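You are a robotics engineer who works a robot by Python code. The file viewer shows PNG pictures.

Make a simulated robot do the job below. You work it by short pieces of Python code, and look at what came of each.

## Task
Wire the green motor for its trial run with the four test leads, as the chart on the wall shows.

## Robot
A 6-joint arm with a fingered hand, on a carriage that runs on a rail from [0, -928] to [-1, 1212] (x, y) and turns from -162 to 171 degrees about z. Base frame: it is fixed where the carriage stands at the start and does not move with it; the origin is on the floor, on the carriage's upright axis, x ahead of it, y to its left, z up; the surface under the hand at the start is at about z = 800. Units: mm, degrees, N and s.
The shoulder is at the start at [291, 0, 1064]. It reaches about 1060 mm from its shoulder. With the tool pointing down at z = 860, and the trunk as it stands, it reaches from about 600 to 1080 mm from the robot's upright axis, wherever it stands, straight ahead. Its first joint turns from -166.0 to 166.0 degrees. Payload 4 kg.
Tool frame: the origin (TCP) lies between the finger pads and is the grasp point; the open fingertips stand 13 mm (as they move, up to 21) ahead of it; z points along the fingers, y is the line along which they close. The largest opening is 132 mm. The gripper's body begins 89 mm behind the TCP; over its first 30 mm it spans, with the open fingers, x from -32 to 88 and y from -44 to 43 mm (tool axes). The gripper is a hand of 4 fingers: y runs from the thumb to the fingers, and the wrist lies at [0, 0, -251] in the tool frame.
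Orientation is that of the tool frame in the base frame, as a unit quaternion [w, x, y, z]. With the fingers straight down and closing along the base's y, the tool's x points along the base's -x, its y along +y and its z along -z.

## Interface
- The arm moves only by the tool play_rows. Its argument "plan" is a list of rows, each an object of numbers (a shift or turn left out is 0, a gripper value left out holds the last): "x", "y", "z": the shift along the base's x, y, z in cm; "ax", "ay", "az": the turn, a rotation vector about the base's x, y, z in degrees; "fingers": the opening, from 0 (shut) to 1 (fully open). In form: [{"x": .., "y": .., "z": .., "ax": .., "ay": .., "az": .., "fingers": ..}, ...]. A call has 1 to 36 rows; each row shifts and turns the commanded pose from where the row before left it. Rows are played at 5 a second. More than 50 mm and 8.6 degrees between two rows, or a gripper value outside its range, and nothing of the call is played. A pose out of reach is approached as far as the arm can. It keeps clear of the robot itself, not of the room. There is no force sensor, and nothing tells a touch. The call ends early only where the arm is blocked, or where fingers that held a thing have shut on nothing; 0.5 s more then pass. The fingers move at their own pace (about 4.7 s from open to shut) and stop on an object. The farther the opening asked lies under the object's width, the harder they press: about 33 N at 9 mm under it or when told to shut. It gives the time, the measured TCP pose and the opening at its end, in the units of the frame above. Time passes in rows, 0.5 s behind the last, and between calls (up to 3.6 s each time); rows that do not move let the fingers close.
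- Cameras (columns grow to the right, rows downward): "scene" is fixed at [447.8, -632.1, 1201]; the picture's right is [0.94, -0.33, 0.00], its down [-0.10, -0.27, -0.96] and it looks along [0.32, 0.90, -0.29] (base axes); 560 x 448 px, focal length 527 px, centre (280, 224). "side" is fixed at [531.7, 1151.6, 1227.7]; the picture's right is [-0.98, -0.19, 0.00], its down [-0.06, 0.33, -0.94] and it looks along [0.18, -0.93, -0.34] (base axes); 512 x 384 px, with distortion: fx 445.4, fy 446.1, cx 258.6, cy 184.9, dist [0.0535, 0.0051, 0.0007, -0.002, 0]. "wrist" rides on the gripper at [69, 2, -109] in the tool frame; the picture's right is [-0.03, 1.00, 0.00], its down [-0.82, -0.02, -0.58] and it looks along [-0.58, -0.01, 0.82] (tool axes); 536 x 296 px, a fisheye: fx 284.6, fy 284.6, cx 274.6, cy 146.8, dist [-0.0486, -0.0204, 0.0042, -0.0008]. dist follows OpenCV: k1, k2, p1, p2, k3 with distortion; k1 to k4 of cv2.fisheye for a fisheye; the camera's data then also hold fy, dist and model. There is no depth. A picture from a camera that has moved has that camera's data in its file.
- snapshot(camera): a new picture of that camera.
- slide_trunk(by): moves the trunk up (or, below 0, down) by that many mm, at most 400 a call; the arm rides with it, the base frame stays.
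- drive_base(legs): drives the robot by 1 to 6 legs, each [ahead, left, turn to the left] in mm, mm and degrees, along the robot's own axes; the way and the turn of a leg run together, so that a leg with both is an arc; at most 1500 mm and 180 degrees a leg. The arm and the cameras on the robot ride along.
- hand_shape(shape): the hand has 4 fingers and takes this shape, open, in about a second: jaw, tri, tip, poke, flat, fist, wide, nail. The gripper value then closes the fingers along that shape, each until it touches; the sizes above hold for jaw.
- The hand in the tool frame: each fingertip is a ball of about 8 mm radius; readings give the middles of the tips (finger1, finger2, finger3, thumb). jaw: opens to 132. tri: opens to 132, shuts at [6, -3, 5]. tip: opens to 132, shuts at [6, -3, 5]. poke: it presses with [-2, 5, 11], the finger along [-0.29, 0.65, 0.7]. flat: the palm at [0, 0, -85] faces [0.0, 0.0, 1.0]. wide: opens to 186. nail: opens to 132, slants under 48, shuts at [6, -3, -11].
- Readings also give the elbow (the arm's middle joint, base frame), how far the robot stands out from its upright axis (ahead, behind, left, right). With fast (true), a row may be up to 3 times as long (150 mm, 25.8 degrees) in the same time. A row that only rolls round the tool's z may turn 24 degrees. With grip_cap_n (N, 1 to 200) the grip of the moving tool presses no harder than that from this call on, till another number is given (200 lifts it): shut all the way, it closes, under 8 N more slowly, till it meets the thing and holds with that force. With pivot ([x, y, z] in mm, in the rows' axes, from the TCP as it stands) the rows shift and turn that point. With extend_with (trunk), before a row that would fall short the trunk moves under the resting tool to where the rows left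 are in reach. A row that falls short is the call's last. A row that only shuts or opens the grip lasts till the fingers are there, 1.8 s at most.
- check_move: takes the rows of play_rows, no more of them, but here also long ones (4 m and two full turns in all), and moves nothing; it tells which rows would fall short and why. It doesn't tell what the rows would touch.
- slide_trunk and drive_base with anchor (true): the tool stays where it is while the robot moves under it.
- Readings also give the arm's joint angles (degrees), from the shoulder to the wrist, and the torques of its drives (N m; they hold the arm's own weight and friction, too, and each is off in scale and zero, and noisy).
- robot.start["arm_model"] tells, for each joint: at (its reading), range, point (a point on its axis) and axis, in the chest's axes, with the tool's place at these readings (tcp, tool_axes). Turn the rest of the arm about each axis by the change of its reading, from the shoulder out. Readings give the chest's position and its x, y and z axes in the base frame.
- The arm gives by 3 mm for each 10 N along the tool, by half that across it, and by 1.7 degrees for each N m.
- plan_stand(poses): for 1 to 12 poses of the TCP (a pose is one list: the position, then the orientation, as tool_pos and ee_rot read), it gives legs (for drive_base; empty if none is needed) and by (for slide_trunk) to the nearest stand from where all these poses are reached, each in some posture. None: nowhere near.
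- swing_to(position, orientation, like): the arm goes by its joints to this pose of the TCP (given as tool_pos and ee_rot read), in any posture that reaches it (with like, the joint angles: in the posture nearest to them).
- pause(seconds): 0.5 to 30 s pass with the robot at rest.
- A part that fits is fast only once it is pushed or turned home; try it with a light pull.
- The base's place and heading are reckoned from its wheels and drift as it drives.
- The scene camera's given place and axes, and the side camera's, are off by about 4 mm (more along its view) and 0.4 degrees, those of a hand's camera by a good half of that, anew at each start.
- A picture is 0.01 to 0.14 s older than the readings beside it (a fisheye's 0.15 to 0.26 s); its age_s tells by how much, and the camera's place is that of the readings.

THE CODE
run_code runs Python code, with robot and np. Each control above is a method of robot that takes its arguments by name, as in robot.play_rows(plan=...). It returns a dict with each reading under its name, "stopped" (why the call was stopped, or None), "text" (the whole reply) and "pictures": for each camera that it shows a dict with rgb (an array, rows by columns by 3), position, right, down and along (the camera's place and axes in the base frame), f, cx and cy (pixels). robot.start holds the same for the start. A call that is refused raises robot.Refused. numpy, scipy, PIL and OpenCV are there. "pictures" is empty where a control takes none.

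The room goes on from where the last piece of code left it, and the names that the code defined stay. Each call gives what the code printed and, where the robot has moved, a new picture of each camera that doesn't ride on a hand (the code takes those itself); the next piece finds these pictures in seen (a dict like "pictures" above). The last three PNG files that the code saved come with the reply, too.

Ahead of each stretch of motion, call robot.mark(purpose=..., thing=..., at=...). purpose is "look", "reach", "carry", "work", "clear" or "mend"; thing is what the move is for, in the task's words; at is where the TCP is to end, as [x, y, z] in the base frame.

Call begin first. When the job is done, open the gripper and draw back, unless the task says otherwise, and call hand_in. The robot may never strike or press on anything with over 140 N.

Request:
begin()

```text
The code runs in /workdir/runs/start0.
clock: 0.0
tool_pos: [636.6, 395.8, 1139.5]
ee_rot: [-0.001, 0.0, 1.0, -0.001]
opening: 131.7
shape: jaw
fingertips: [[17.9, 74.0, 5.2], [-18.1, 74.0, 4.4], [-18.6, -73.9, 5.6], [17.8, -73.8, 5.2]]
joint angles: [-49.0, 15.7, 0.0, 91.1, 0.0, 73.2, -41.0]
joint torques: [-0.44, -18.68, -0.32, -7.84, 0.03, 0.09, 0.15]
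elbow: [390.1, 113.2, 1461.3]
trunk travel left (down, up): [-379.0, 249.0]
robot x, y, heading: [1.1, 2.6, -0.1]
stands out: [692.0, 300.0, 1442.0, 1159.0]
chest position: [290.8, -1.7, 1064.0]
chest axes: [[1.0, 0.0, 0.0], [0.0, 1.0, 0.0], [0.0, 0.0, 1.0]]
at 0 s; pictures: scene, side
```

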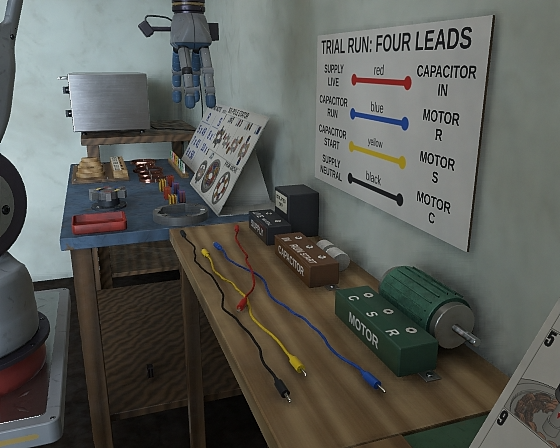

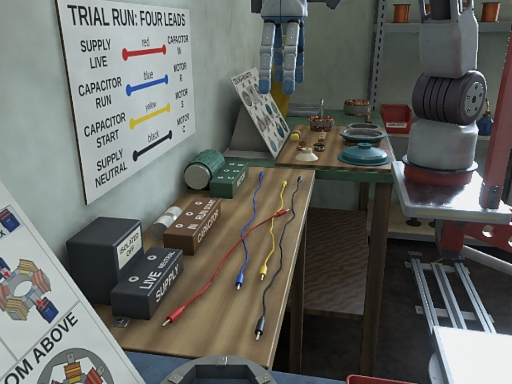

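```python
from PIL import Image
import cv2, json
print(robot.start.keys())
print(robot.start['arm_model'])
print(robot.start['text'])
P={}
for c in ['scene','side','wrist']:
    r=robot.snapshot(camera=c)
    p=r['pictures'][c]; P[c]=p
    print(c,{k:v for k,v in p.items() if k!='rgb'})
    im=Image.fromarray(p['rgb']); im.resize((im.width*3,im.height*3),Image.LANCZOS).save(c+'.png')
```

```text
dict_keys(['stopped', 'text', 'clock', 'tool_pos', 'ee_rot', 'opening', 'shape', 'fingertips', 'joint angles', 'joint torques', 'elbow', 'trunk travel left (down, up)', 'robot x, y, heading', 'stands out', 'chest position', 'chest axes', 'pictures', 'arm_model'])
{'at': [-49.03, 15.66, 0.0, 91.11, -0.01, 73.22, -40.97], 'range': [[-164.0, 164.0], [-84.0, 118.0], [0.0, 0.0], [2.0, 147.0], [-164.0, 164.0], [-115.0, 115.0], [-172.0, 172.0]], 'point': [[0.0, 0.0, -162.5], [0.0, 0.0, 0.0], [22.5, 25.9, 122.5], [100.4, 115.5, 397.4], [183.5, 211.3, 401.1], [344.0, 396.1, 327.2], [344.0, 396.1, 257.2]], 'axis': [[0.0, 0.0, -1.0], [-0.755, 0.6557, 0.0], [0.0, 0.0, 0.0], [-0.755, 0.6557, 0.0], [0.6278, 0.7229, -0.2887], [-0.755, 0.6557, -0.0001], [0.0001, 0.0, -1.0]], 'slides': [False, False, False, False, False, False, False], 'tcp': [344.0, 396.1, 75.9], 'tool_axes': [[-1.0, 0.0, -0.0001], [0.0, 1.0, 0.0], [0.0001, 0.0, -1.0]]}
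clock: 0.0
tool_pos: [636.6, 395.8, 1139.5]
ee_rot: [-0.001, 0.0, 1.0, -0.001]
opening: 131.7
shape: jaw
fingertips: [[17.9, 74.0, 5.2], [-18.1, 74.0, 4.4], [-18.6, -73.9, 5.6], [17.8, -73.8, 5.2]]
joint angles: [-49.0, 15.7, 0.0, 91.1, 0.0, 73.2, -41.0]
joint torques: [-0.44, -18.68, -0.32, -7.84, 0.03, 0.09, 0.15]
elbow: [390.1, 113.2, 1461.3]
trunk travel left (down, up): [-379.0, 249.0]
robot x, y, heading: [1.1, 2.6, -0.1]
stands out: [692.0, 300.0, 1442.0, 1159.0]
chest position: [290.8, -1.7, 1064.0]
chest axes: [[1.0, 0.0, 0.0], [0.0, 1.0, 0.0], [0.0, 0.0, 1.0]]
scene {'position': array([ 447.8, -632.1, 1201. ]), 'right': array([ 0.9431, -0.3326,  0.    ]), 'down': array([-0.0964, -0.2733, -0.9571]), 'along': array([ 0.3183,  0.9026, -0.2898]), 'f': 527.0, 'cx': 280.0, 'cy': 224.0, 'age_s': 0.046}
side {'position': array([ 531.7, 1151.6, 1227.7]), 'right': array([-0.9818, -0.1897,  0.    ]), 'down': array([-0.0636,  0.329 , -0.9422]), 'along': array([ 0.1787, -0.9251, -0.3351]), 'f': 445.4, 'cx': 258.6, 'cy': 184.9, 'fy': 446.1, 'dist': array([ 0.0535,  0.0051,  0.0007, -0.002 ,  0.    ]), 'model': 'radial', 'age_s': 0.046}
wrist {'position': array([ 565.7,  396.6, 1249. ]), 'right': array([ 2.580e-02,  9.997e-01, -3.000e-04]), 'down': array([ 0.8166, -0.0209,  0.5768]), 'along': array([ 0.5766, -0.0152, -0.8169]), 'f': 284.6, 'cx': 274.6, 'cy': 146.8, 'fy': 284.6, 'dist': array([-0.0486, -0.0204,  0.0042, -0.0008]), 'model': 'fisheye', 'age_s': 0.198}
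at 0 s; pictures: scene.png, side.png, wrist.png
```

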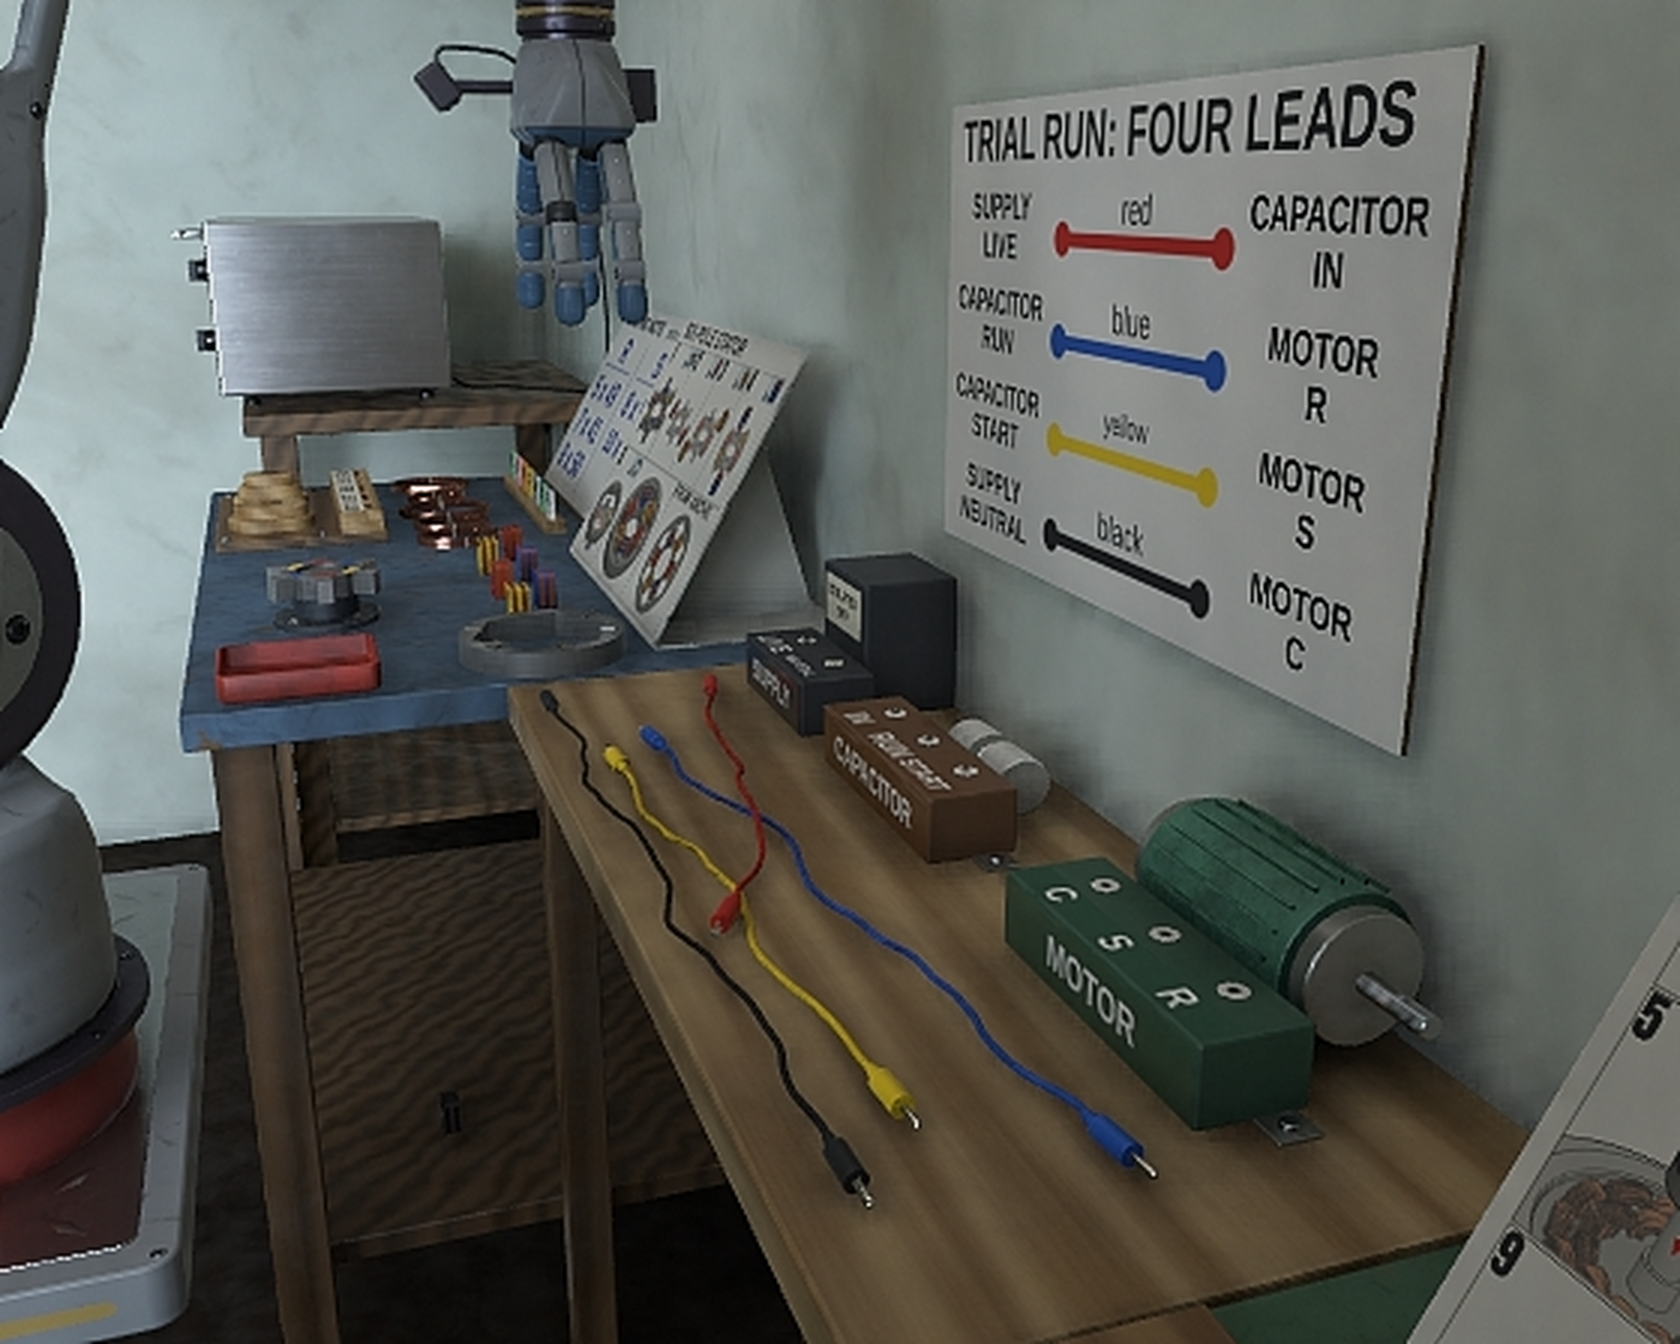

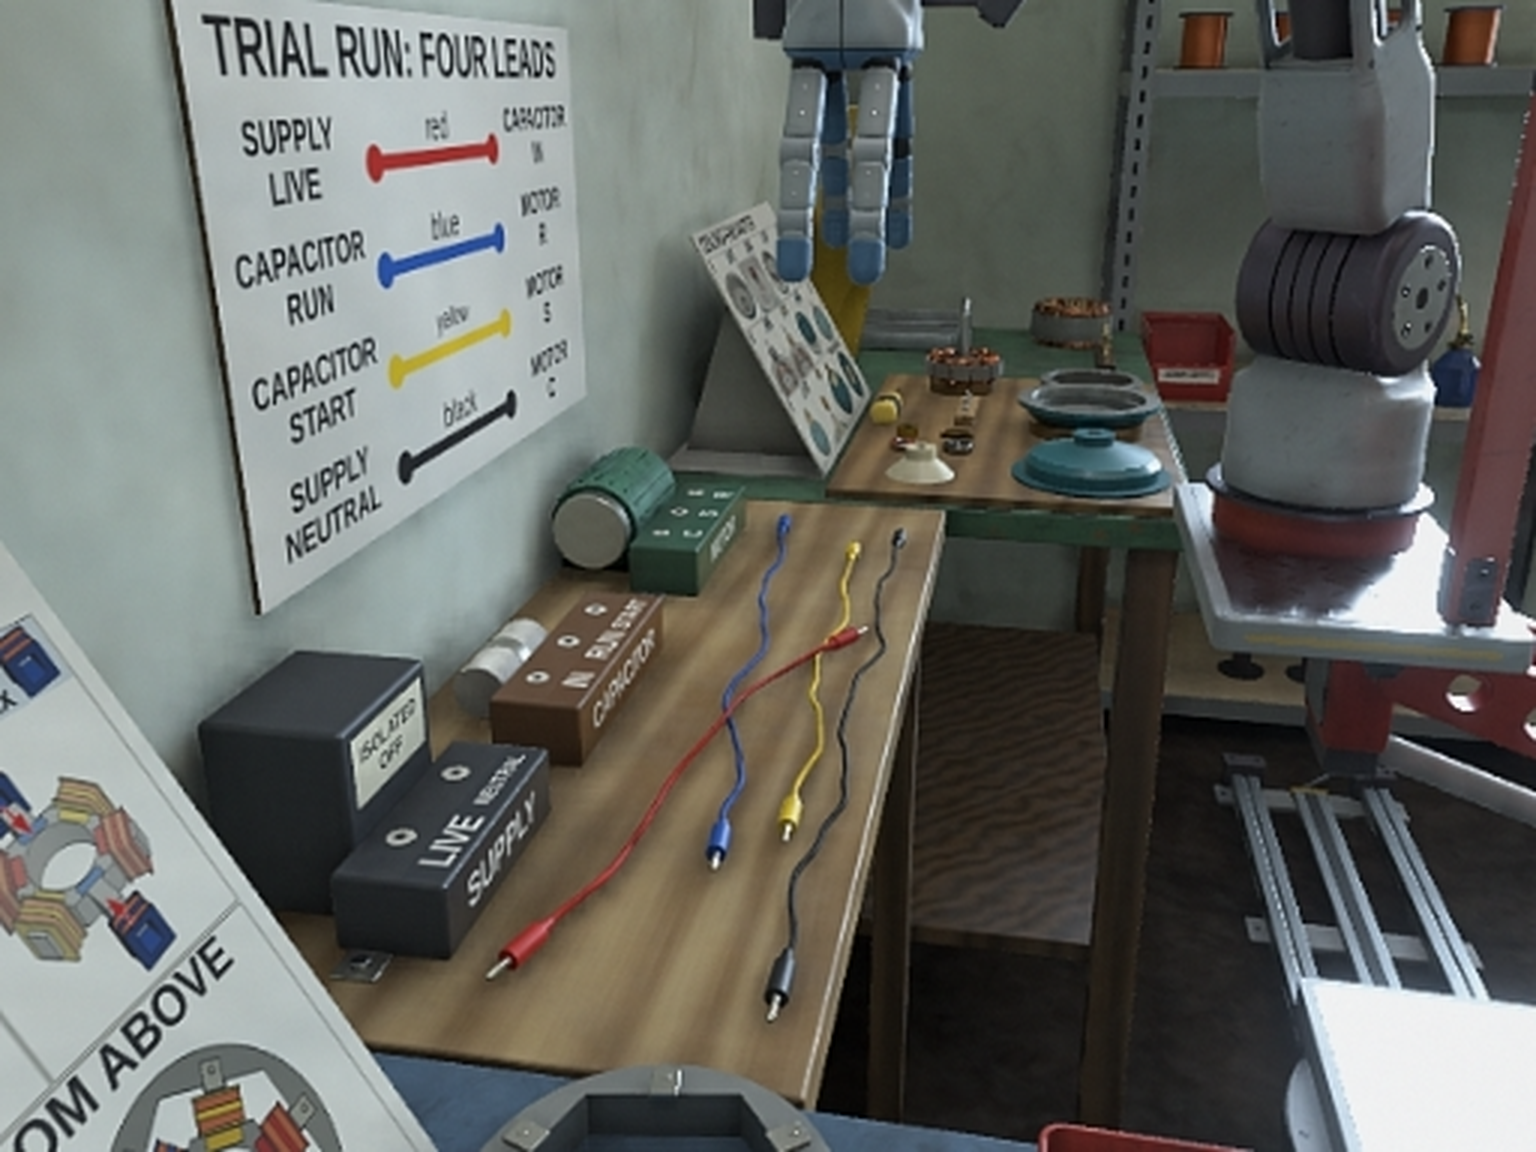

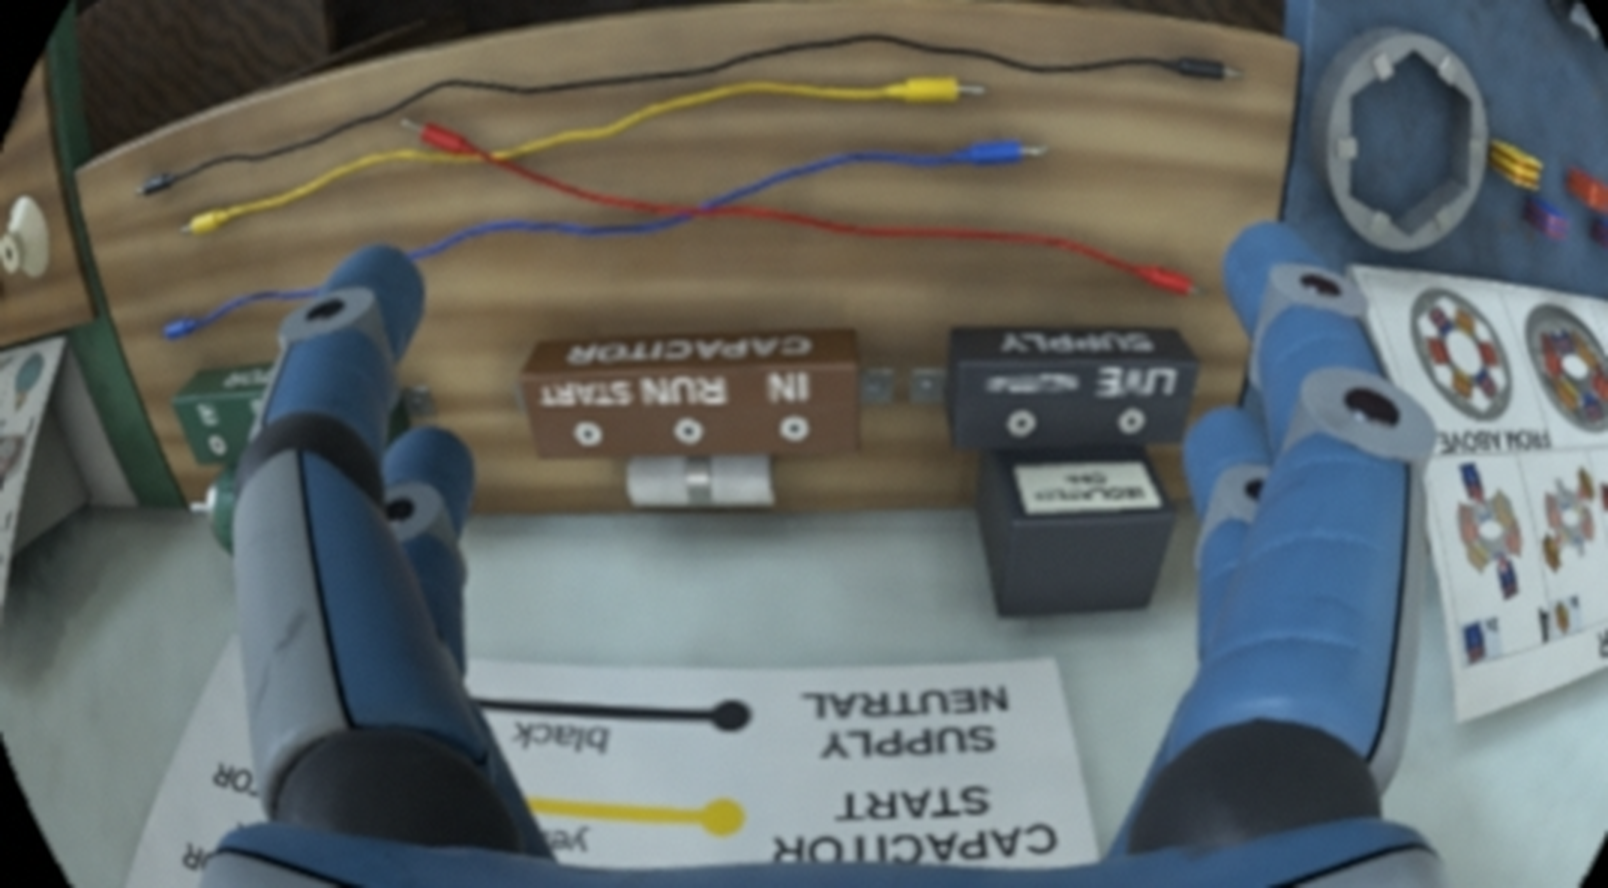

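```python
from scipy.spatial.transform import Rotation as Rot
from scipy.optimize import least_squares
from PIL import ImageDraw
np.set_printoptions(precision=2,suppress=True,linewidth=150)
def camR(p): return np.array([p['right'],p['down'],p['along']])
def Kof(p): return np.array([[p['f'],0,p['cx']],[0,p.get('fy',p['f']),p['cy']],[0,0,1.]])
def proj(p,X):
    X=np.atleast_2d(np.array(X,float)); Xc=(X-p['position'])@camR(p).T
    m=p.get('model')
    if m=='fisheye':
        r=np.hypot(Xc[:,0],Xc[:,1]); th=np.arctan2(r,Xc[:,2]); k=p['dist']
        td=th*(1+k[0]*th**2+k[1]*th**4+k[2]*th**6+k[3]*th**8)
        s=td/np.maximum(r,1e-9)
        uv=np.c_[p['f']*Xc[:,0]*s+p['cx'],p['fy']*Xc[:,1]*s+p['cy']]
    else:
        d=np.array(p.get('dist',np.zeros(5)),float)
        uv=cv2.projectPoints(Xc.reshape(-1,1,3),np.zeros(3),np.zeros(3),Kof(p),d)[0].reshape(-1,2)
    return uv if len(uv)>1 else uv[0]
def ray(p,uv):
    uv=np.array(uv,float).reshape(1,1,2); m=p.get('model')
    if m=='fisheye':
        x=(uv[0,0,0]-p['cx'])/p['f']; y=(uv[0,0,1]-p['cy'])/p['fy']; td=np.hypot(x,y); k=p['dist']; th=td
        for _ in range(30): th=td/(1+k[0]*th**2+k[1]*th**4+k[2]*th**6+k[3]*th**8)
        v=np.array([np.sin(th)*x/max(td,1e-9),np.sin(th)*y/max(td,1e-9),np.cos(th)])
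    else:
        d=np.array(p.get('dist',np.zeros(5)),float)
        n=cv2.undistortPoints(uv,Kof(p),d)[0,0]; v=np.array([n[0],n[1],1.])
    v=camR(p).T@v
    return np.array(p['position'],float),v/np.linalg.norm(v)
def onz(p,uv,z):
    o,v=ray(p,uv); return o+v*(z-o[2])/v[2]
def tri(obs):
    A=np.zeros((3,3));b=np.zeros(3)
    for p,uv in obs:
        o,v=ray(p,uv); M=np.eye(3)-np.outer(v,v); A+=M;b+=M@o
    X=np.linalg.solve(A,b)
    return X,[np.round(proj(p,X)-uv,1) for p,uv in obs]
def crop(p,box,s,name,pts=None,grid=True,gamma=1.0):
    x0,y0,x1,y1=box
    rgb=p['rgb']
    if gamma!=1: rgb=(255*(rgb/255.)**gamma).astype(np.uint8)
    im=Image.fromarray(rgb).crop(box).resize(((x1-x0)*s,(y1-y0)*s),Image.BICUBIC)
    d=ImageDraw.Draw(im)
    if grid:
        st=10
        for x in range((x0//st+1)*st,x1,st):
            X=(x-x0+.5)*s; d.line([(X,0),(X,8)],fill=(0,255,255)); d.text((X+2,8),str(x),fill=(0,255,255))
        for y in range((y0//st+1)*st,y1,st):
            Y=(y-y0+.5)*s; d.line([(0,Y),(8,Y)],fill=(0,255,255)); d.text((10,Y-5),str(y),fill=(0,255,255))
    if pts is not None:
        for u,v in np.atleast_2d(pts):
            X=(u-x0+.5)*s;Y=(v-y0+.5)*s; d.line([(X-5,Y),(X+5,Y)],fill=(255,0,255)); d.line([(X,Y-5),(X,Y+5)],fill=(255,0,255))
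    if name: im.save(name)
    return im
def u3(x,y,s=3): return np.array([(x+.5)/s-.5,(y+.5)/s-.5])
obs={
'LIVE':dict(scene=(806,640),side=(400,836),wrist=(1131,420)),
'NEUT':dict(scene=(833,663),side=(455,772),wrist=(1021,423)),
'IN':dict(scene=(895,712),side=(538,677),wrist=(794,428)),
'RUN':dict(scene=(928,740),side=(568,640),wrist=(688,431)),
'START':dict(scene=(966,770),side=(596,609),wrist=(588,434)),
'C':dict(scene=(1104,885),side=(660,532)),
'S':dict(scene=(1164,934),side=(679,511)),
'R':dict(scene=(1234,990),side=(696,492),wrist=(217,444)),
'redA':dict(scene=(710,686),side=(526,944),wrist=(1167,281)),
'redB':dict(scene=(725,914),side=(845,638),wrist=(443,138)),
'bluA':dict(scene=(653,738),side=(719,838),wrist=(996,152)),
'bluB':dict(scene=(1115,1140),side=(784,523),wrist=(180,326)),
'yelA':dict(scene=(616,758),side=(790,810),wrist=(930,90)),
'yelB':dict(scene=(890,1093),side=(853,550),wrist=(206,221)),
'blkA':dict(scene=(549,701),side=(781,977),wrist=(1201,68)),
'blkB':dict(scene=(845,1165),side=(898,538),wrist=(158,184)),
}
for k,o in obs.items():
    X,e=tri([(P[c],u3(*uv)) for c,uv in o.items()]); print(k,X,e)
crop(P['scene'],(260,340,400,420),10,'a.png')
crop(P['side'],(150,255,290,350),10,'b.png')
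crop(P['wrist'],(280,5,420,110),10,'c.png')
```

```text
LIVE [843.63 574.66 845.14] [array([0.5, 0.1]), array([2.4, 1.1]), array([0.6, 1.8])]
NEUT [843.57 504.79 845.33] [array([ 0.6, -0.2]), array([2.1, 1.1]), array([0.5, 1.5])]
IN [843.64 371.91 845.66] [array([ 0.3, -0.2]), array([1.4, 0.9]), array([0.2, 1.5])]
RUN [843.97 309.77 845.68] [array([ 0.5, -0.6]), array([1.5, 1.2]), array([-0. ,  1.4])]
START [844.34 247.91 845.34] [array([ 0.2, -0.6]), array([1. , 1.1]), array([-0.3,  1.2])]
C [845.88  61.53 845.59] [array([ 1.5, -1.6]), array([0.9, 0.9])]
S [845.41  -1.71 845.65] [array([ 1.4, -1.5]), array([0.8, 0.8])]
R [844.84 -63.19 844.56] [array([ 0.3, -1.1]), array([0.7, 1.2]), array([-0.5,  1.1])]
redA [767.16 598.89 805.8 ] [array([0.7, 0. ]), array([1.9, 0.4]), array([0.6, 0.8])]
redB [662.89 175.33 805.5 ] [array([ 0.7, -1.1]), array([0.8, 1.1]), array([-0.7,  0.5])]
bluA [691.71 485.21 806.96] [array([ 0.5, -0.5]), array([1.8, 1. ]), array([-0.1,  1.2])]
bluB [ 763.51 -100.3   804.78] [array([ 0.3, -1.5]), array([0.9, 1.5]), array([-0.8,  1.5])]
yelA [656.32 448.32 808.13] [array([ 0.8, -0.7]), array([1.6, 1. ]), array([-0.3,  0.7])]
yelB [684.59 -33.1  805.58] [array([ 1. , -1.6]), array([0.9, 1.3]), array([-0.7,  0.8])]
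blkA [632.72 602.38 806.57] [array([ 0.6, -0.2]), array([1.9, 0.6]), array([0.1, 0.7])]
blkB [646.67 -78.3  804.71] [array([ 1.3, -1.7]), array([0.9, 1.3]), array([-0.8,  0.7])]
at 0 s; pictures: a.png, b.png, c.png
```

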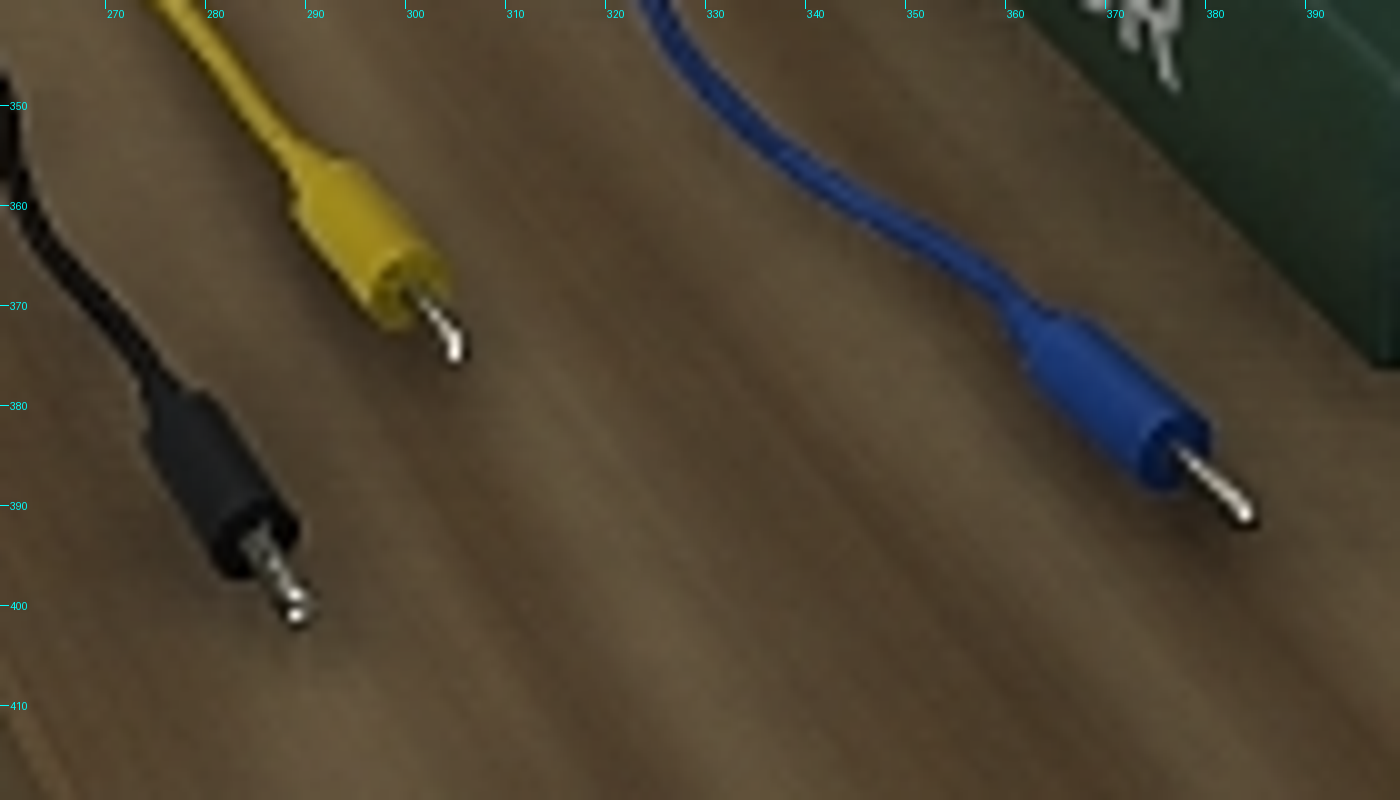

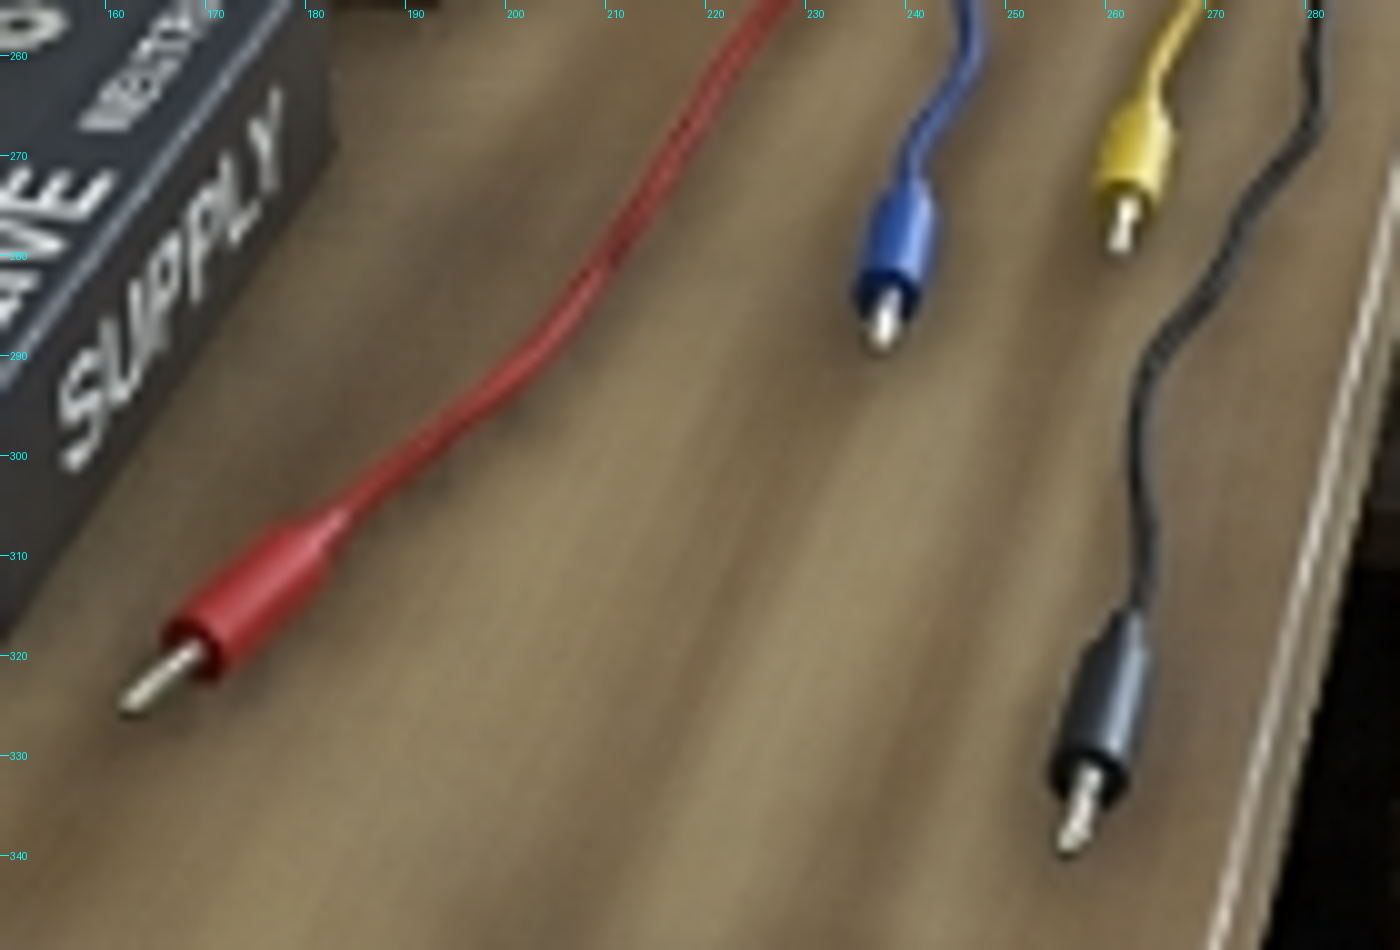

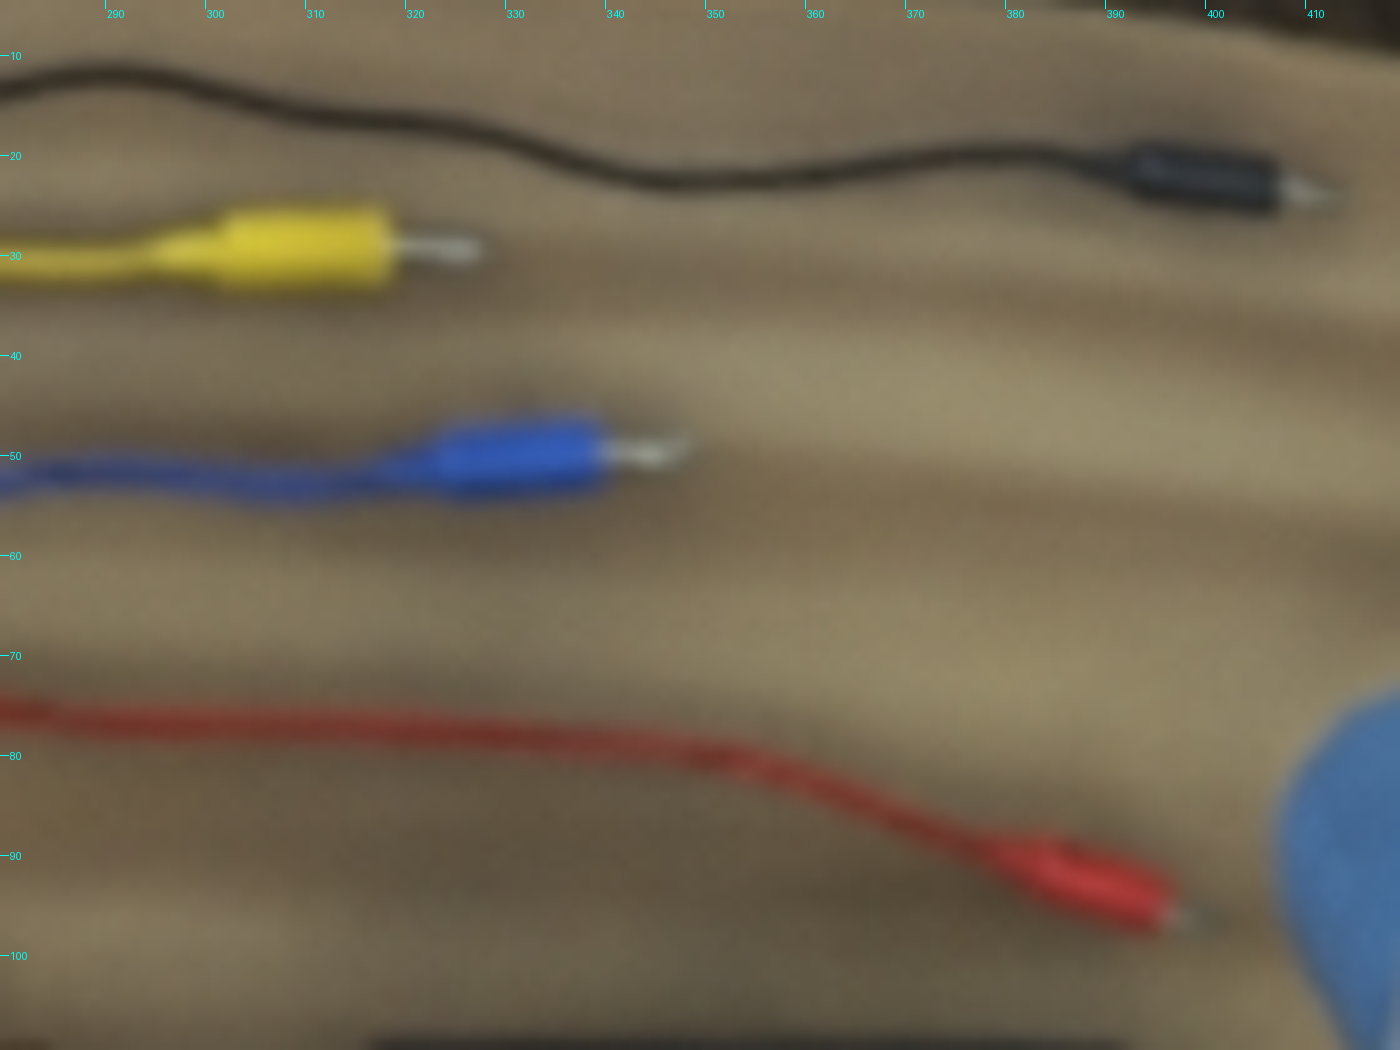

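```python
AM=robot.start['arm_model']
q0=np.array(AM['at']); JR=np.array(AM['range']); JP=np.array(AM['point']); JA=np.array(AM['axis'])
IDX=[0,1,3,4,5,6]
def fk(q,chest,full=False):
    R=np.eye(3);t=np.zeros(3);pts=[]
    for j,i in enumerate(IDX):
        pts.append(R@JP[i]+t+chest)
        Ri=Rot.from_rotvec(JA[i]/np.linalg.norm(JA[i])*np.radians(q[j]-q0[i])).as_matrix()
        t=t+R@(JP[i]-Ri@JP[i]); R=R@Ri
    p=R@np.array(AM['tcp'])+t+chest; Rt=R@np.array(AM['tool_axes']).T
    return (p,Rt,pts) if full else (p,Rt)
def ik(p,R,chest,seed):
    def f(q):
        pp,RR=fk(q,chest); return np.r_[pp-p,200*Rot.from_matrix(RR@R.T).as_rotvec()]
    s=least_squares(f,seed,method='lm'); return s.x,np.linalg.norm(s.fun)
def q2R(q): return Rot.from_quat([q[1],q[2],q[3],q[0]]).as_matrix()
def R2q(R): x,y,z,w=Rot.from_matrix(R).as_quat(); return [w,x,y,z]
def Rins(yaw):
    z=np.array([np.cos(np.radians(yaw)),np.sin(np.radians(yaw)),0]);x=np.array([0,0,1.]);return np.c_[x,np.cross(z,x),z]
def Rpick(az):
    x=-np.array([np.cos(np.radians(az)),np.sin(np.radians(az)),0]);z=np.array([0,0,-1.]);return np.c_[x,np.cross(z,x),z]
w=P['wrist']
for n,pts in dict(yelA=[(294.5,30),(301.5,29.5),(318.5,29),(327.8,29.4),(310,25.3),(310,33.2)],bluA=[(316.5,51.5),(323,51),(339.6,49.7),(348.5,49.2)],blkA=[(387,20.8),(392.5,21.5),(407.3,23.2),(414,24.2)]).items():
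    X=np.array([onz(w,u,806) for u in pts]); print(n,X,np.linalg.norm(np.diff(X,axis=0),axis=1))
for n,u,z in [('cap top front L',(522,372),845),('cap top front R',(858,364),845),('cap back R',(856,453),845),('sup front L',(950,358),845),('sup front R',(1198,358),845),('sup back R',(1184,442),845),('table edge',(800,3),800),('table back',(700,510),800)]:
    print(n,onz(w,u3(*u),z))
for n,u,z in [('mot',(1007,868),845),('mot',(1107,857),845),('mot',(1198,1044),845),('mot',(1312,1022),845),('edge',(700,1100),800)]:
    print(n,onz(P['scene'],u3(*u),z))
SOCK={k:tri([(P[c],u3(*uv)) for c,uv in obs[k].items()])[0] for k in ['LIVE','NEUT','IN','RUN','START','C','S','R']}
PL={k:tri([(P[c],u3(*uv)) for c,uv in obs[k].items()])[0] for k in obs if k not in SOCK}
crop(P['scene'],(130,0,230,115),10,'a.png',gamma=.8)
crop(P['side'],(240,0,350,100),10,'b.png',gamma=.8)
for by in [0,150]:
  for tz in [0,-200]:
    ch=np.array([292,by,1064+tz]); print('base',by,'trunk',tz)
    for k,sg in [('LIVE',1),('IN',-1),('RUN',1),('R',-1),('START',1),('S',-1),('NEUT',1),('C',-1)]:
        out=[]
        for yaw in ([0,-15] if sg>0 else [15,35]):
            R=Rins(yaw); p=SOCK[k]+[0,0,18]-R@np.array([-18,0,7])
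            q,e=ik(p,R,ch,np.array([-20*sg,30,110,-130*sg,80,0]))
            out.append((yaw,np.round(q).astype(int).tolist(),round(e)))
        print('  ',k,out)
```

```text
yelA [[656.24 425.15 806.  ]
 [655.38 436.13 806.  ]
 [654.12 463.01 806.  ]
 [654.32 477.95 806.  ]
 [648.21 449.47 806.  ]
 [661.45 449.59 806.  ]] [11.01 26.91 14.93 29.13 13.24]
bluA [[692.46 460.61 806.  ]
 [691.41 471.24 806.  ]
 [688.34 498.74 806.  ]
 [686.83 513.78 806.  ]] [10.68 27.68 15.11]
blkA [[631.87 577.92 806.  ]
 [631.89 588.14 806.  ]
 [631.23 616.65 806.  ]
 [631.14 630.16 806.  ]] [10.22 28.52 13.51]
cap top front L [797.47 215.97 845.  ]
cap top front R [799.58 408.55 845.  ]
cap back R [859.63 407.12 845.  ]
sup front L [796.69 459.11 845.  ]
sup front R [796.72 608.96 845.  ]
sup back R [857.04 612.74 845.  ]
table edge [607.48 382.65 800.  ]
table back [938.37 300.62 800.  ]
mot [801.69  95.85 845.  ]
mot [861.09  90.95 845.  ]
mot [ 799.82 -103.79  845.  ]
mot [ 858.44 -104.09  845.  ]
edge [600.04  -4.27 800.  ]
base 0 trunk 0
   LIVE [(0, [-63, 69, 79, -113, 76, -119], 0), (-15, [-65, 76, 60, -97, 83, -133], 0)]
   IN [(15, [-45, 58, 121, 210, 89, -91], 0), (35, [-33, 57, 124, 178, 92, -90], 0)]
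   RUN [(0, [-47, 58, 121, -133, 89, -91], 0), (-15, [-51, 59, 112, -114, 86, -98], 0)]
   R [(15, [23, 58, 136, 141, 101, -99], 0), (35, [32, 57, 125, 113, 91, -92], 0)]
   START [(0, [-40, 57, 128, -140, 94, -87], 0), (-15, [-46, 58, 120, -119, 89, -92], 0)]
   S [(15, [13, 58, 139, 151, 105, -98], 0), (35, [24, 57, 130, 121, 94, -96], 0)]
   NEUT [(0, [-60, 64, 93, -118, 79, -110], 0), (-15, [-62, 69, 78, -101, 83, -122], 0)]
   C [(15, [1, 58, 140, 163, 107, -95], 0), (35, [14, 57, 133, 130, 97, -98], 0)]
base 0 trunk -200
   LIVE [(0, [-63, 49, 85, -109, 71, -133], 0), (-15, [-65, 57, 68, -96, 82, -145], 0)]
   IN [(15, [-45, 30, 127, 212, 70, -102], 0), (35, [-33, 28, 131, 178, 69, -89], 0)]
   RUN [(0, [-47, 30, 128, -131, 75, -107], 0), (-15, [-51, 34, 118, -111, 79, -116], 0)]
   R [(15, [23, 23, 143, 141, 80, -82], 0), (35, [32, 28, 132, 112, 82, -71], 0)]
   START [(0, [-40, 27, 135, -138, 76, -102], 0), (-15, [-46, 30, 126, -117, 79, -111], 0)]
   S [(15, [13, 22, 146, 152, 80, -85], 0), (35, [24, 26, 136, 120, 81, -75], 0)]
   NEUT [(0, [-60, 43, 99, -114, 72, -125], 0), (-15, [-62, 49, 85, -99, 81, -136], 0)]
   C [(15, [1, 22, 147, 164, 80, -87], 0), (35, [14, 25, 140, 130, 80, -78], 0)]
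base 150 trunk 0
   LIVE [(0, [-55, 61, 106, -124, 82, -101], 0), (-15, [-58, 64, 94, -105, 84, -111], 0)]
   IN [(15, [-27, 58, 135, 192, 102, -87], 0), (35, [-12, 57, 133, 157, 100, -94], 0)]
   RUN [(0, [-29, 58, 135, -151, 101, -84], 0), (-15, [-37, 57, 129, -128, 94, -85], 0)]
   R [(15, [43, 58, 123, 122, 91, -91], 0), (35, [47, 60, 109, 98, 88, -79], 0)]
   START [(0, [-18, 58, 139, -161, 106, -84], 0), (-15, [-29, 58, 134, -136, 98, -82], 0)]
   S [(15, [36, 57, 129, 129, 94, -95], 0), (35, [41, 58, 117, 104, 89, -85], 0)]
   NEUT [(0, [-50, 58, 116, -129, 86, -94], 0), (-15, [-54, 61, 105, -110, 85, -103], 0)]
   C [(15, [27, 58, 134, 137, 99, -98], 0), (35, [35, 58, 123, 110, 90, -90], 0)]
base 150 trunk -200
   LIVE [(0, [-55, 37, 112, -120, 73, -117], 0), (-15, [-58, 42, 100, -103, 80, -127], 0)]
   IN [(15, [-27, 24, 142, 193, 76, -93], 0), (35, [-12, 24, 141, 156, 76, -84], 0)]
   RUN [(0, [-29, 23, 143, -151, 78, -97], 0), (-15, [-37, 26, 136, -127, 79, -104], 0)]
   R [(15, [43, 29, 130, 120, 79, -72], 0), (35, [47, 35, 115, 97, 86, -61], 0)]
   START [(0, [-18, 22, 147, -161, 79, -94], 0), (-15, [-29, 24, 141, -135, 79, -100], 0)]
   S [(15, [36, 26, 136, 128, 79, -76], 0), (35, [41, 32, 123, 102, 84, -65], 0)]
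   NEUT [(0, [-50, 32, 122, -127, 74, -111], 0), (-15, [-54, 37, 111, -108, 79, -120], 0)]
   C [(15, [27, 24, 142, 137, 79, -80], 0), (35, [35, 29, 129, 109, 83, -70], 0)]
at 0 s; pictures: a.png, b.png
```

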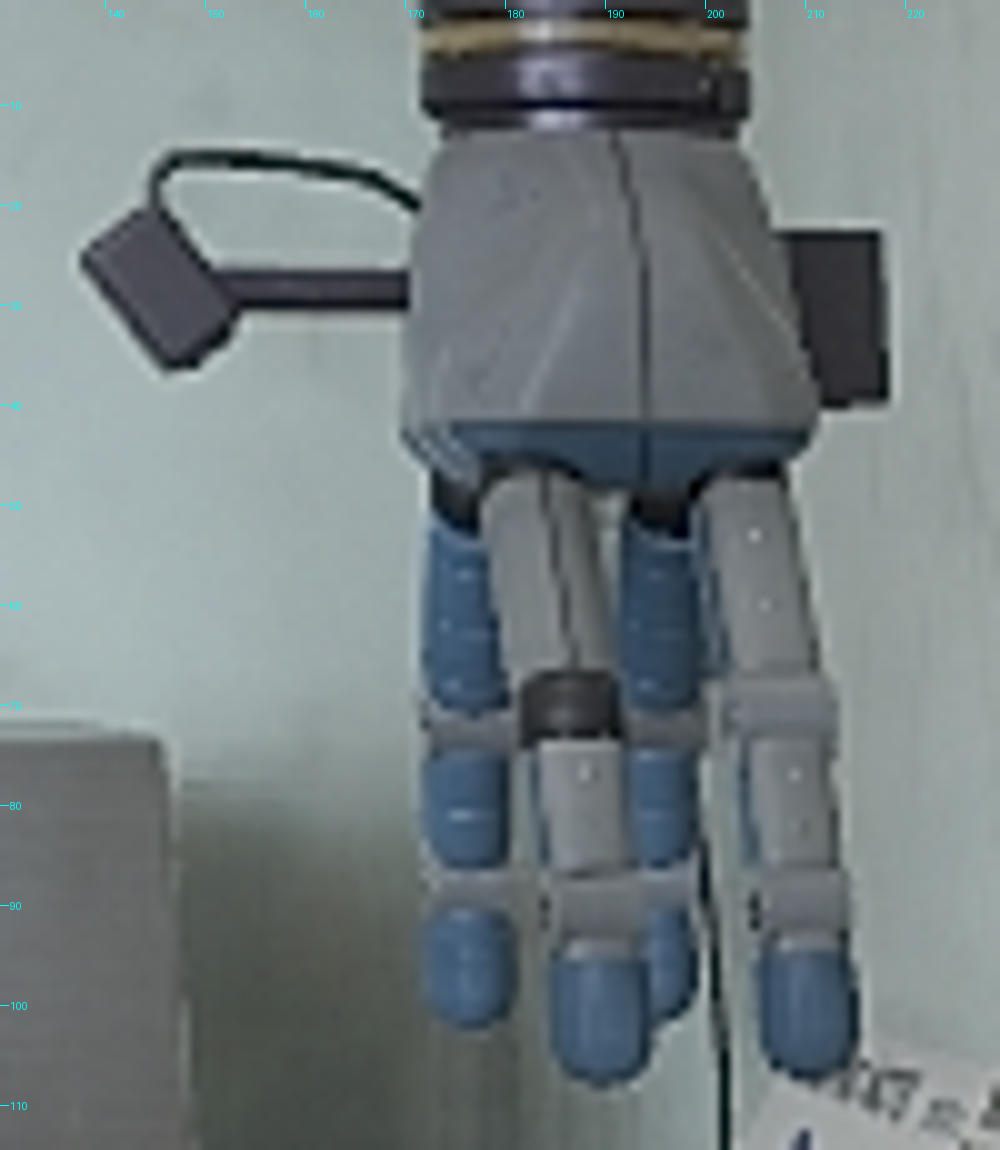

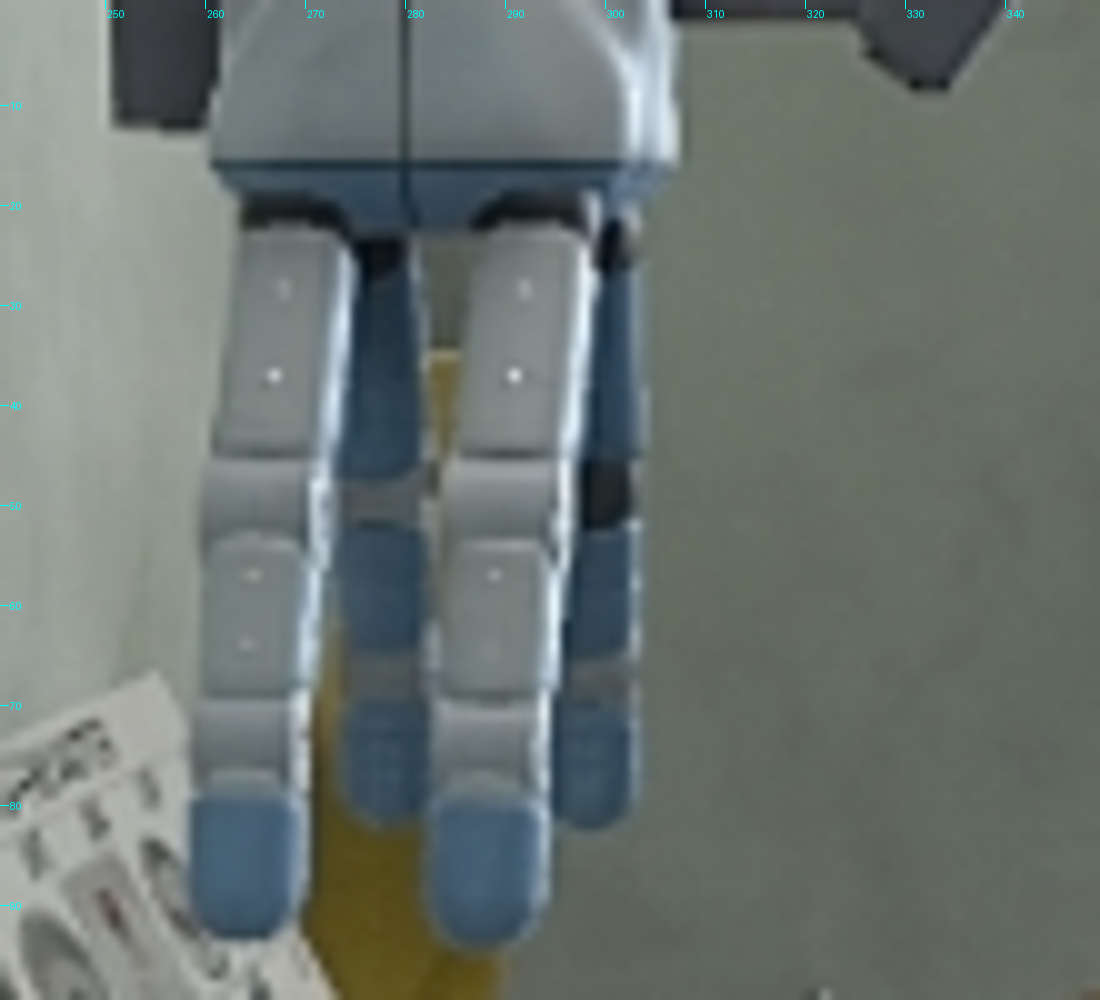

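```python
CMD={'p':np.array(robot.start['tool_pos'],float),'R':np.diag([-1.,1,-1]),'f':1.0}
LAST=robot.start; LOG=[]
def rows_from(poses,start=None):
    p0,R0=(CMD['p'],CMD['R']) if start is None else start
    rows=[]
    for p,R,f in poses:
        d=(p-p0)/10; rv=np.degrees(Rot.from_matrix(R@R0.T).as_rotvec())
        r=dict(x=d[0],y=d[1],z=d[2],ax=rv[0],ay=rv[1],az=rv[2])
        if f is not None: r['fingers']=f
        rows.append({k:round(float(v),5) for k,v in r.items()}); p0,R0=p,R
    return rows
def ease(n):
    t=np.arange(1,n+1)/n; return (1-np.cos(np.pi*t))/2
def line(p1,R1=None,f1=None,n=None,start=None,vmax=42,wmax=8.0):
    p0,R0=(CMD['p'],CMD['R']) if start is None else start[:2]
    if R1 is None: R1=R0
    p1=np.array(p1,float); rv=Rot.from_matrix(R1@R0.T).as_rotvec()
    if n is None: n=max(2,int(np.ceil(np.pi/2*max(np.linalg.norm(p1-p0)/vmax,np.degrees(np.linalg.norm(rv))/wmax))))
    return [(p0+s*(p1-p0),Rot.from_rotvec(rv*s).as_matrix()@R0,f1) for s in ease(n)]
def show(r):
    Rm=q2R(r['ee_rot'])
    print('t',r['clock'],'stop',r['stopped'],'pos',r['tool_pos'],'err',np.array(r['tool_pos'])-CMD['p'],'rot err',np.degrees(Rot.from_matrix(Rm@CMD['R'].T).as_rotvec()),'open',r['opening'])
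    print('  q',r['joint angles'],'tau',r['joint torques'],'chest',r['chest position']); print('  tips',r['fingertips'])
def play(poses,**kw):
    global LAST
    rows=rows_from(poses); r=robot.play_rows(plan=rows,**kw)
    CMD['p']=np.array(poses[-1][0],float);CMD['R']=poses[-1][1]
    for _,_,f in poses:
        if f is not None: CMD['f']=f
    LAST=r; LOG.append((CMD['p'].copy(),CMD['R'].copy(),r)); show(r)
    if r['stopped']: print(r['text'])
    return r
def check(poses,start=None):
    r=robot.check_move(plan=rows_from(poses,start)); print(r['text']); return r
s=P['side']
a=onz(s,(183.5,306.5),806.5);b=onz(s,(169,319.7),806.5);c=onz(s,(162.2,325),806.5)
print(a,b,c,np.degrees(np.arctan2(*(c-a)[[1,0]])))
a=onz(w,(378,89.2),806.5);b=onz(w,(395.8,95.5),806.5);c=onz(w,(400.5,97),806.5)
print(a,b,c,np.degrees(np.arctan2(*(c-a)[[1,0]])))
R=Rpick(68); tgt=PL['redA']*[1,1,0]+[0,0,870]-R@np.array([-18,0,0])
ps=line(tgt,R,30/132); print(len(ps),tgt); r=check(ps); print(r.keys())
print(ik(tgt,R,np.array([292,0,1064]),q0[IDX]+[0,0,0,0,0,-60]))
```

```text
[764.18 577.62 806.5 ] [774.08 613.52 806.5 ] [779.24 627.27 806.5 ] 73.1244814370566
[757.92 574.61 806.5 ] [769.1  612.51 806.5 ] [771.77 622.99 806.5 ] 74.02492211977963
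14 [760.41 582.2  870.  ]
every row is in reach
fingertips at the last pose, as now bent (base frame): [[684.0, 593.0, 865.0], [698.0, 627.0, 865.0], [835.0, 571.0, 865.0], [821.0, 538.0, 865.0]]
dict_keys(['stopped', 'text', 'every row is in reach', 'fingertips at the last pose, as now bent (base frame)', 'pictures'])
(array([ -51.18,   60.27,   54.01,   -0.01,   65.72, -106.82]), np.float64(1.611515615486129e-13))
at 0 s; pictures: scene, side
```

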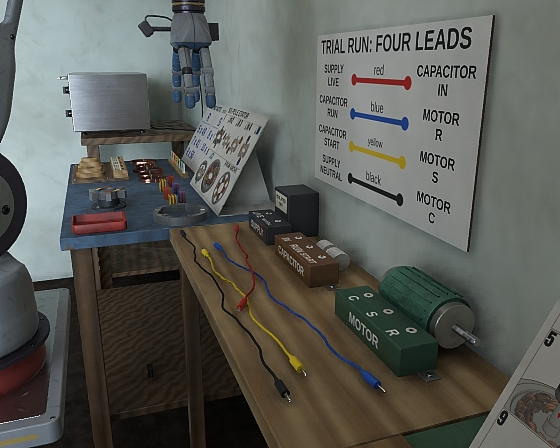

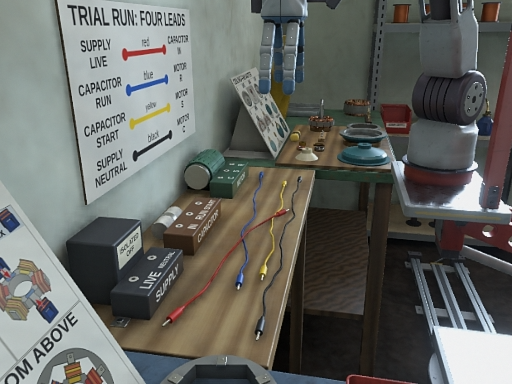

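```python
def topview(p,xr,yr,z,s,name=None,pts=None,gamma=1.0,st=20):
    # up = +x, right = -y
    xs=np.arange(xr[1],xr[0],-1/s); ys=np.arange(yr[1],yr[0],-1/s)
    Y,X=np.meshgrid(ys,xs); uv=proj(p,np.c_[X.ravel(),Y.ravel(),np.full(X.size,z)]).astype(np.float32)
    rgb=p['rgb']
    if gamma!=1: rgb=(255*(rgb/255.)**gamma).astype(np.uint8)
    o=cv2.remap(rgb,uv[:,0].reshape(X.shape),uv[:,1].reshape(X.shape),cv2.INTER_CUBIC)
    im=Image.fromarray(o); d=ImageDraw.Draw(im)
    for x in range(int(xr[0]//st+1)*st,int(xr[1]),st):
        v=(xr[1]-x)*s; d.line([(0,v),(8,v)],fill=(0,255,255)); d.text((10,v-5),str(x),fill=(0,255,255))
    for y in range(int(yr[0]//st+1)*st,int(yr[1]),st):
        u=(yr[1]-y)*s; d.line([(u,0),(u,8)],fill=(0,255,255)); d.text((u+2,8),str(y),fill=(0,255,255))
    if pts is not None:
        for q in pts:
            u=(yr[1]-q[1])*s;v=(xr[1]-q[0])*s; d.line([(u-5,v),(u+5,v)],fill=(255,0,255)); d.line([(u,v-5),(u,v+5)],fill=(255,0,255))
    if name: im.save(name)
    return im
topview(w,(580,950),(-160,680),803,2,'a.png',st=50)
topview(w,(600,740),(90,290),804,6,'b.png')
topview(P['scene'],(600,740),(90,290),803,6,'c.png')
Rs=q2R(robot.start['ee_rot']); ps_=np.array(robot.start['tool_pos'])
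WT=dict(w); WT.update(position=Rs.T@(w['position']-ps_),right=Rs.T@w['right'],down=Rs.T@w['down'],along=Rs.T@w['along'])
print({k:np.round(WT[k],4).tolist() for k in ['position','right','down','along']})
def onplane(p,uv,ax,val):
    o,v=ray(p,uv); return o+v*(val-o[ax])/v[ax]
WT['position']=np.array([69,2,-109.])
for n,u,x in [('f1 pip',(1372,405),28),('f1 dip',(1320,285),27),('th dip',(324,309),27),('f3 dip',(399,509),-9),('f2 dip',(1258,488),-9),('f1 base',(1255,840),18),('th base',(395,850),18),('th pip',(310,480),18)]:
    print(n,onplane(WT,u3(*u),0,x))
r=robot.snapshot(camera='wrist'); print(r['text']); print(r['pictures']['wrist']['position'])
```

```text
{'position': [71.1189, 0.5811, -109.3594], 'right': [-0.0258, 0.9997, -0.0018], 'down': [-0.8154, -0.0221, -0.5784], 'along': [-0.5782, -0.0136, 0.8158]}
f1 pip [ 28.    57.97 -46.78]
f1 dip [ 27.    69.43 -15.04]
th dip [ 27.   -69.38 -14.87]
f3 dip [ -9.   -68.   -15.06]
f2 dip [ -9.    68.92 -14.37]
f1 base [ 18.    30.67 -86.15]
th base [ 18.   -29.89 -86.17]
th pip [ 18.   -59.13 -42.53]
taken
[ 565.7  396.6 1249. ]
at 0 s; pictures: a.png, b.png, c.png
```

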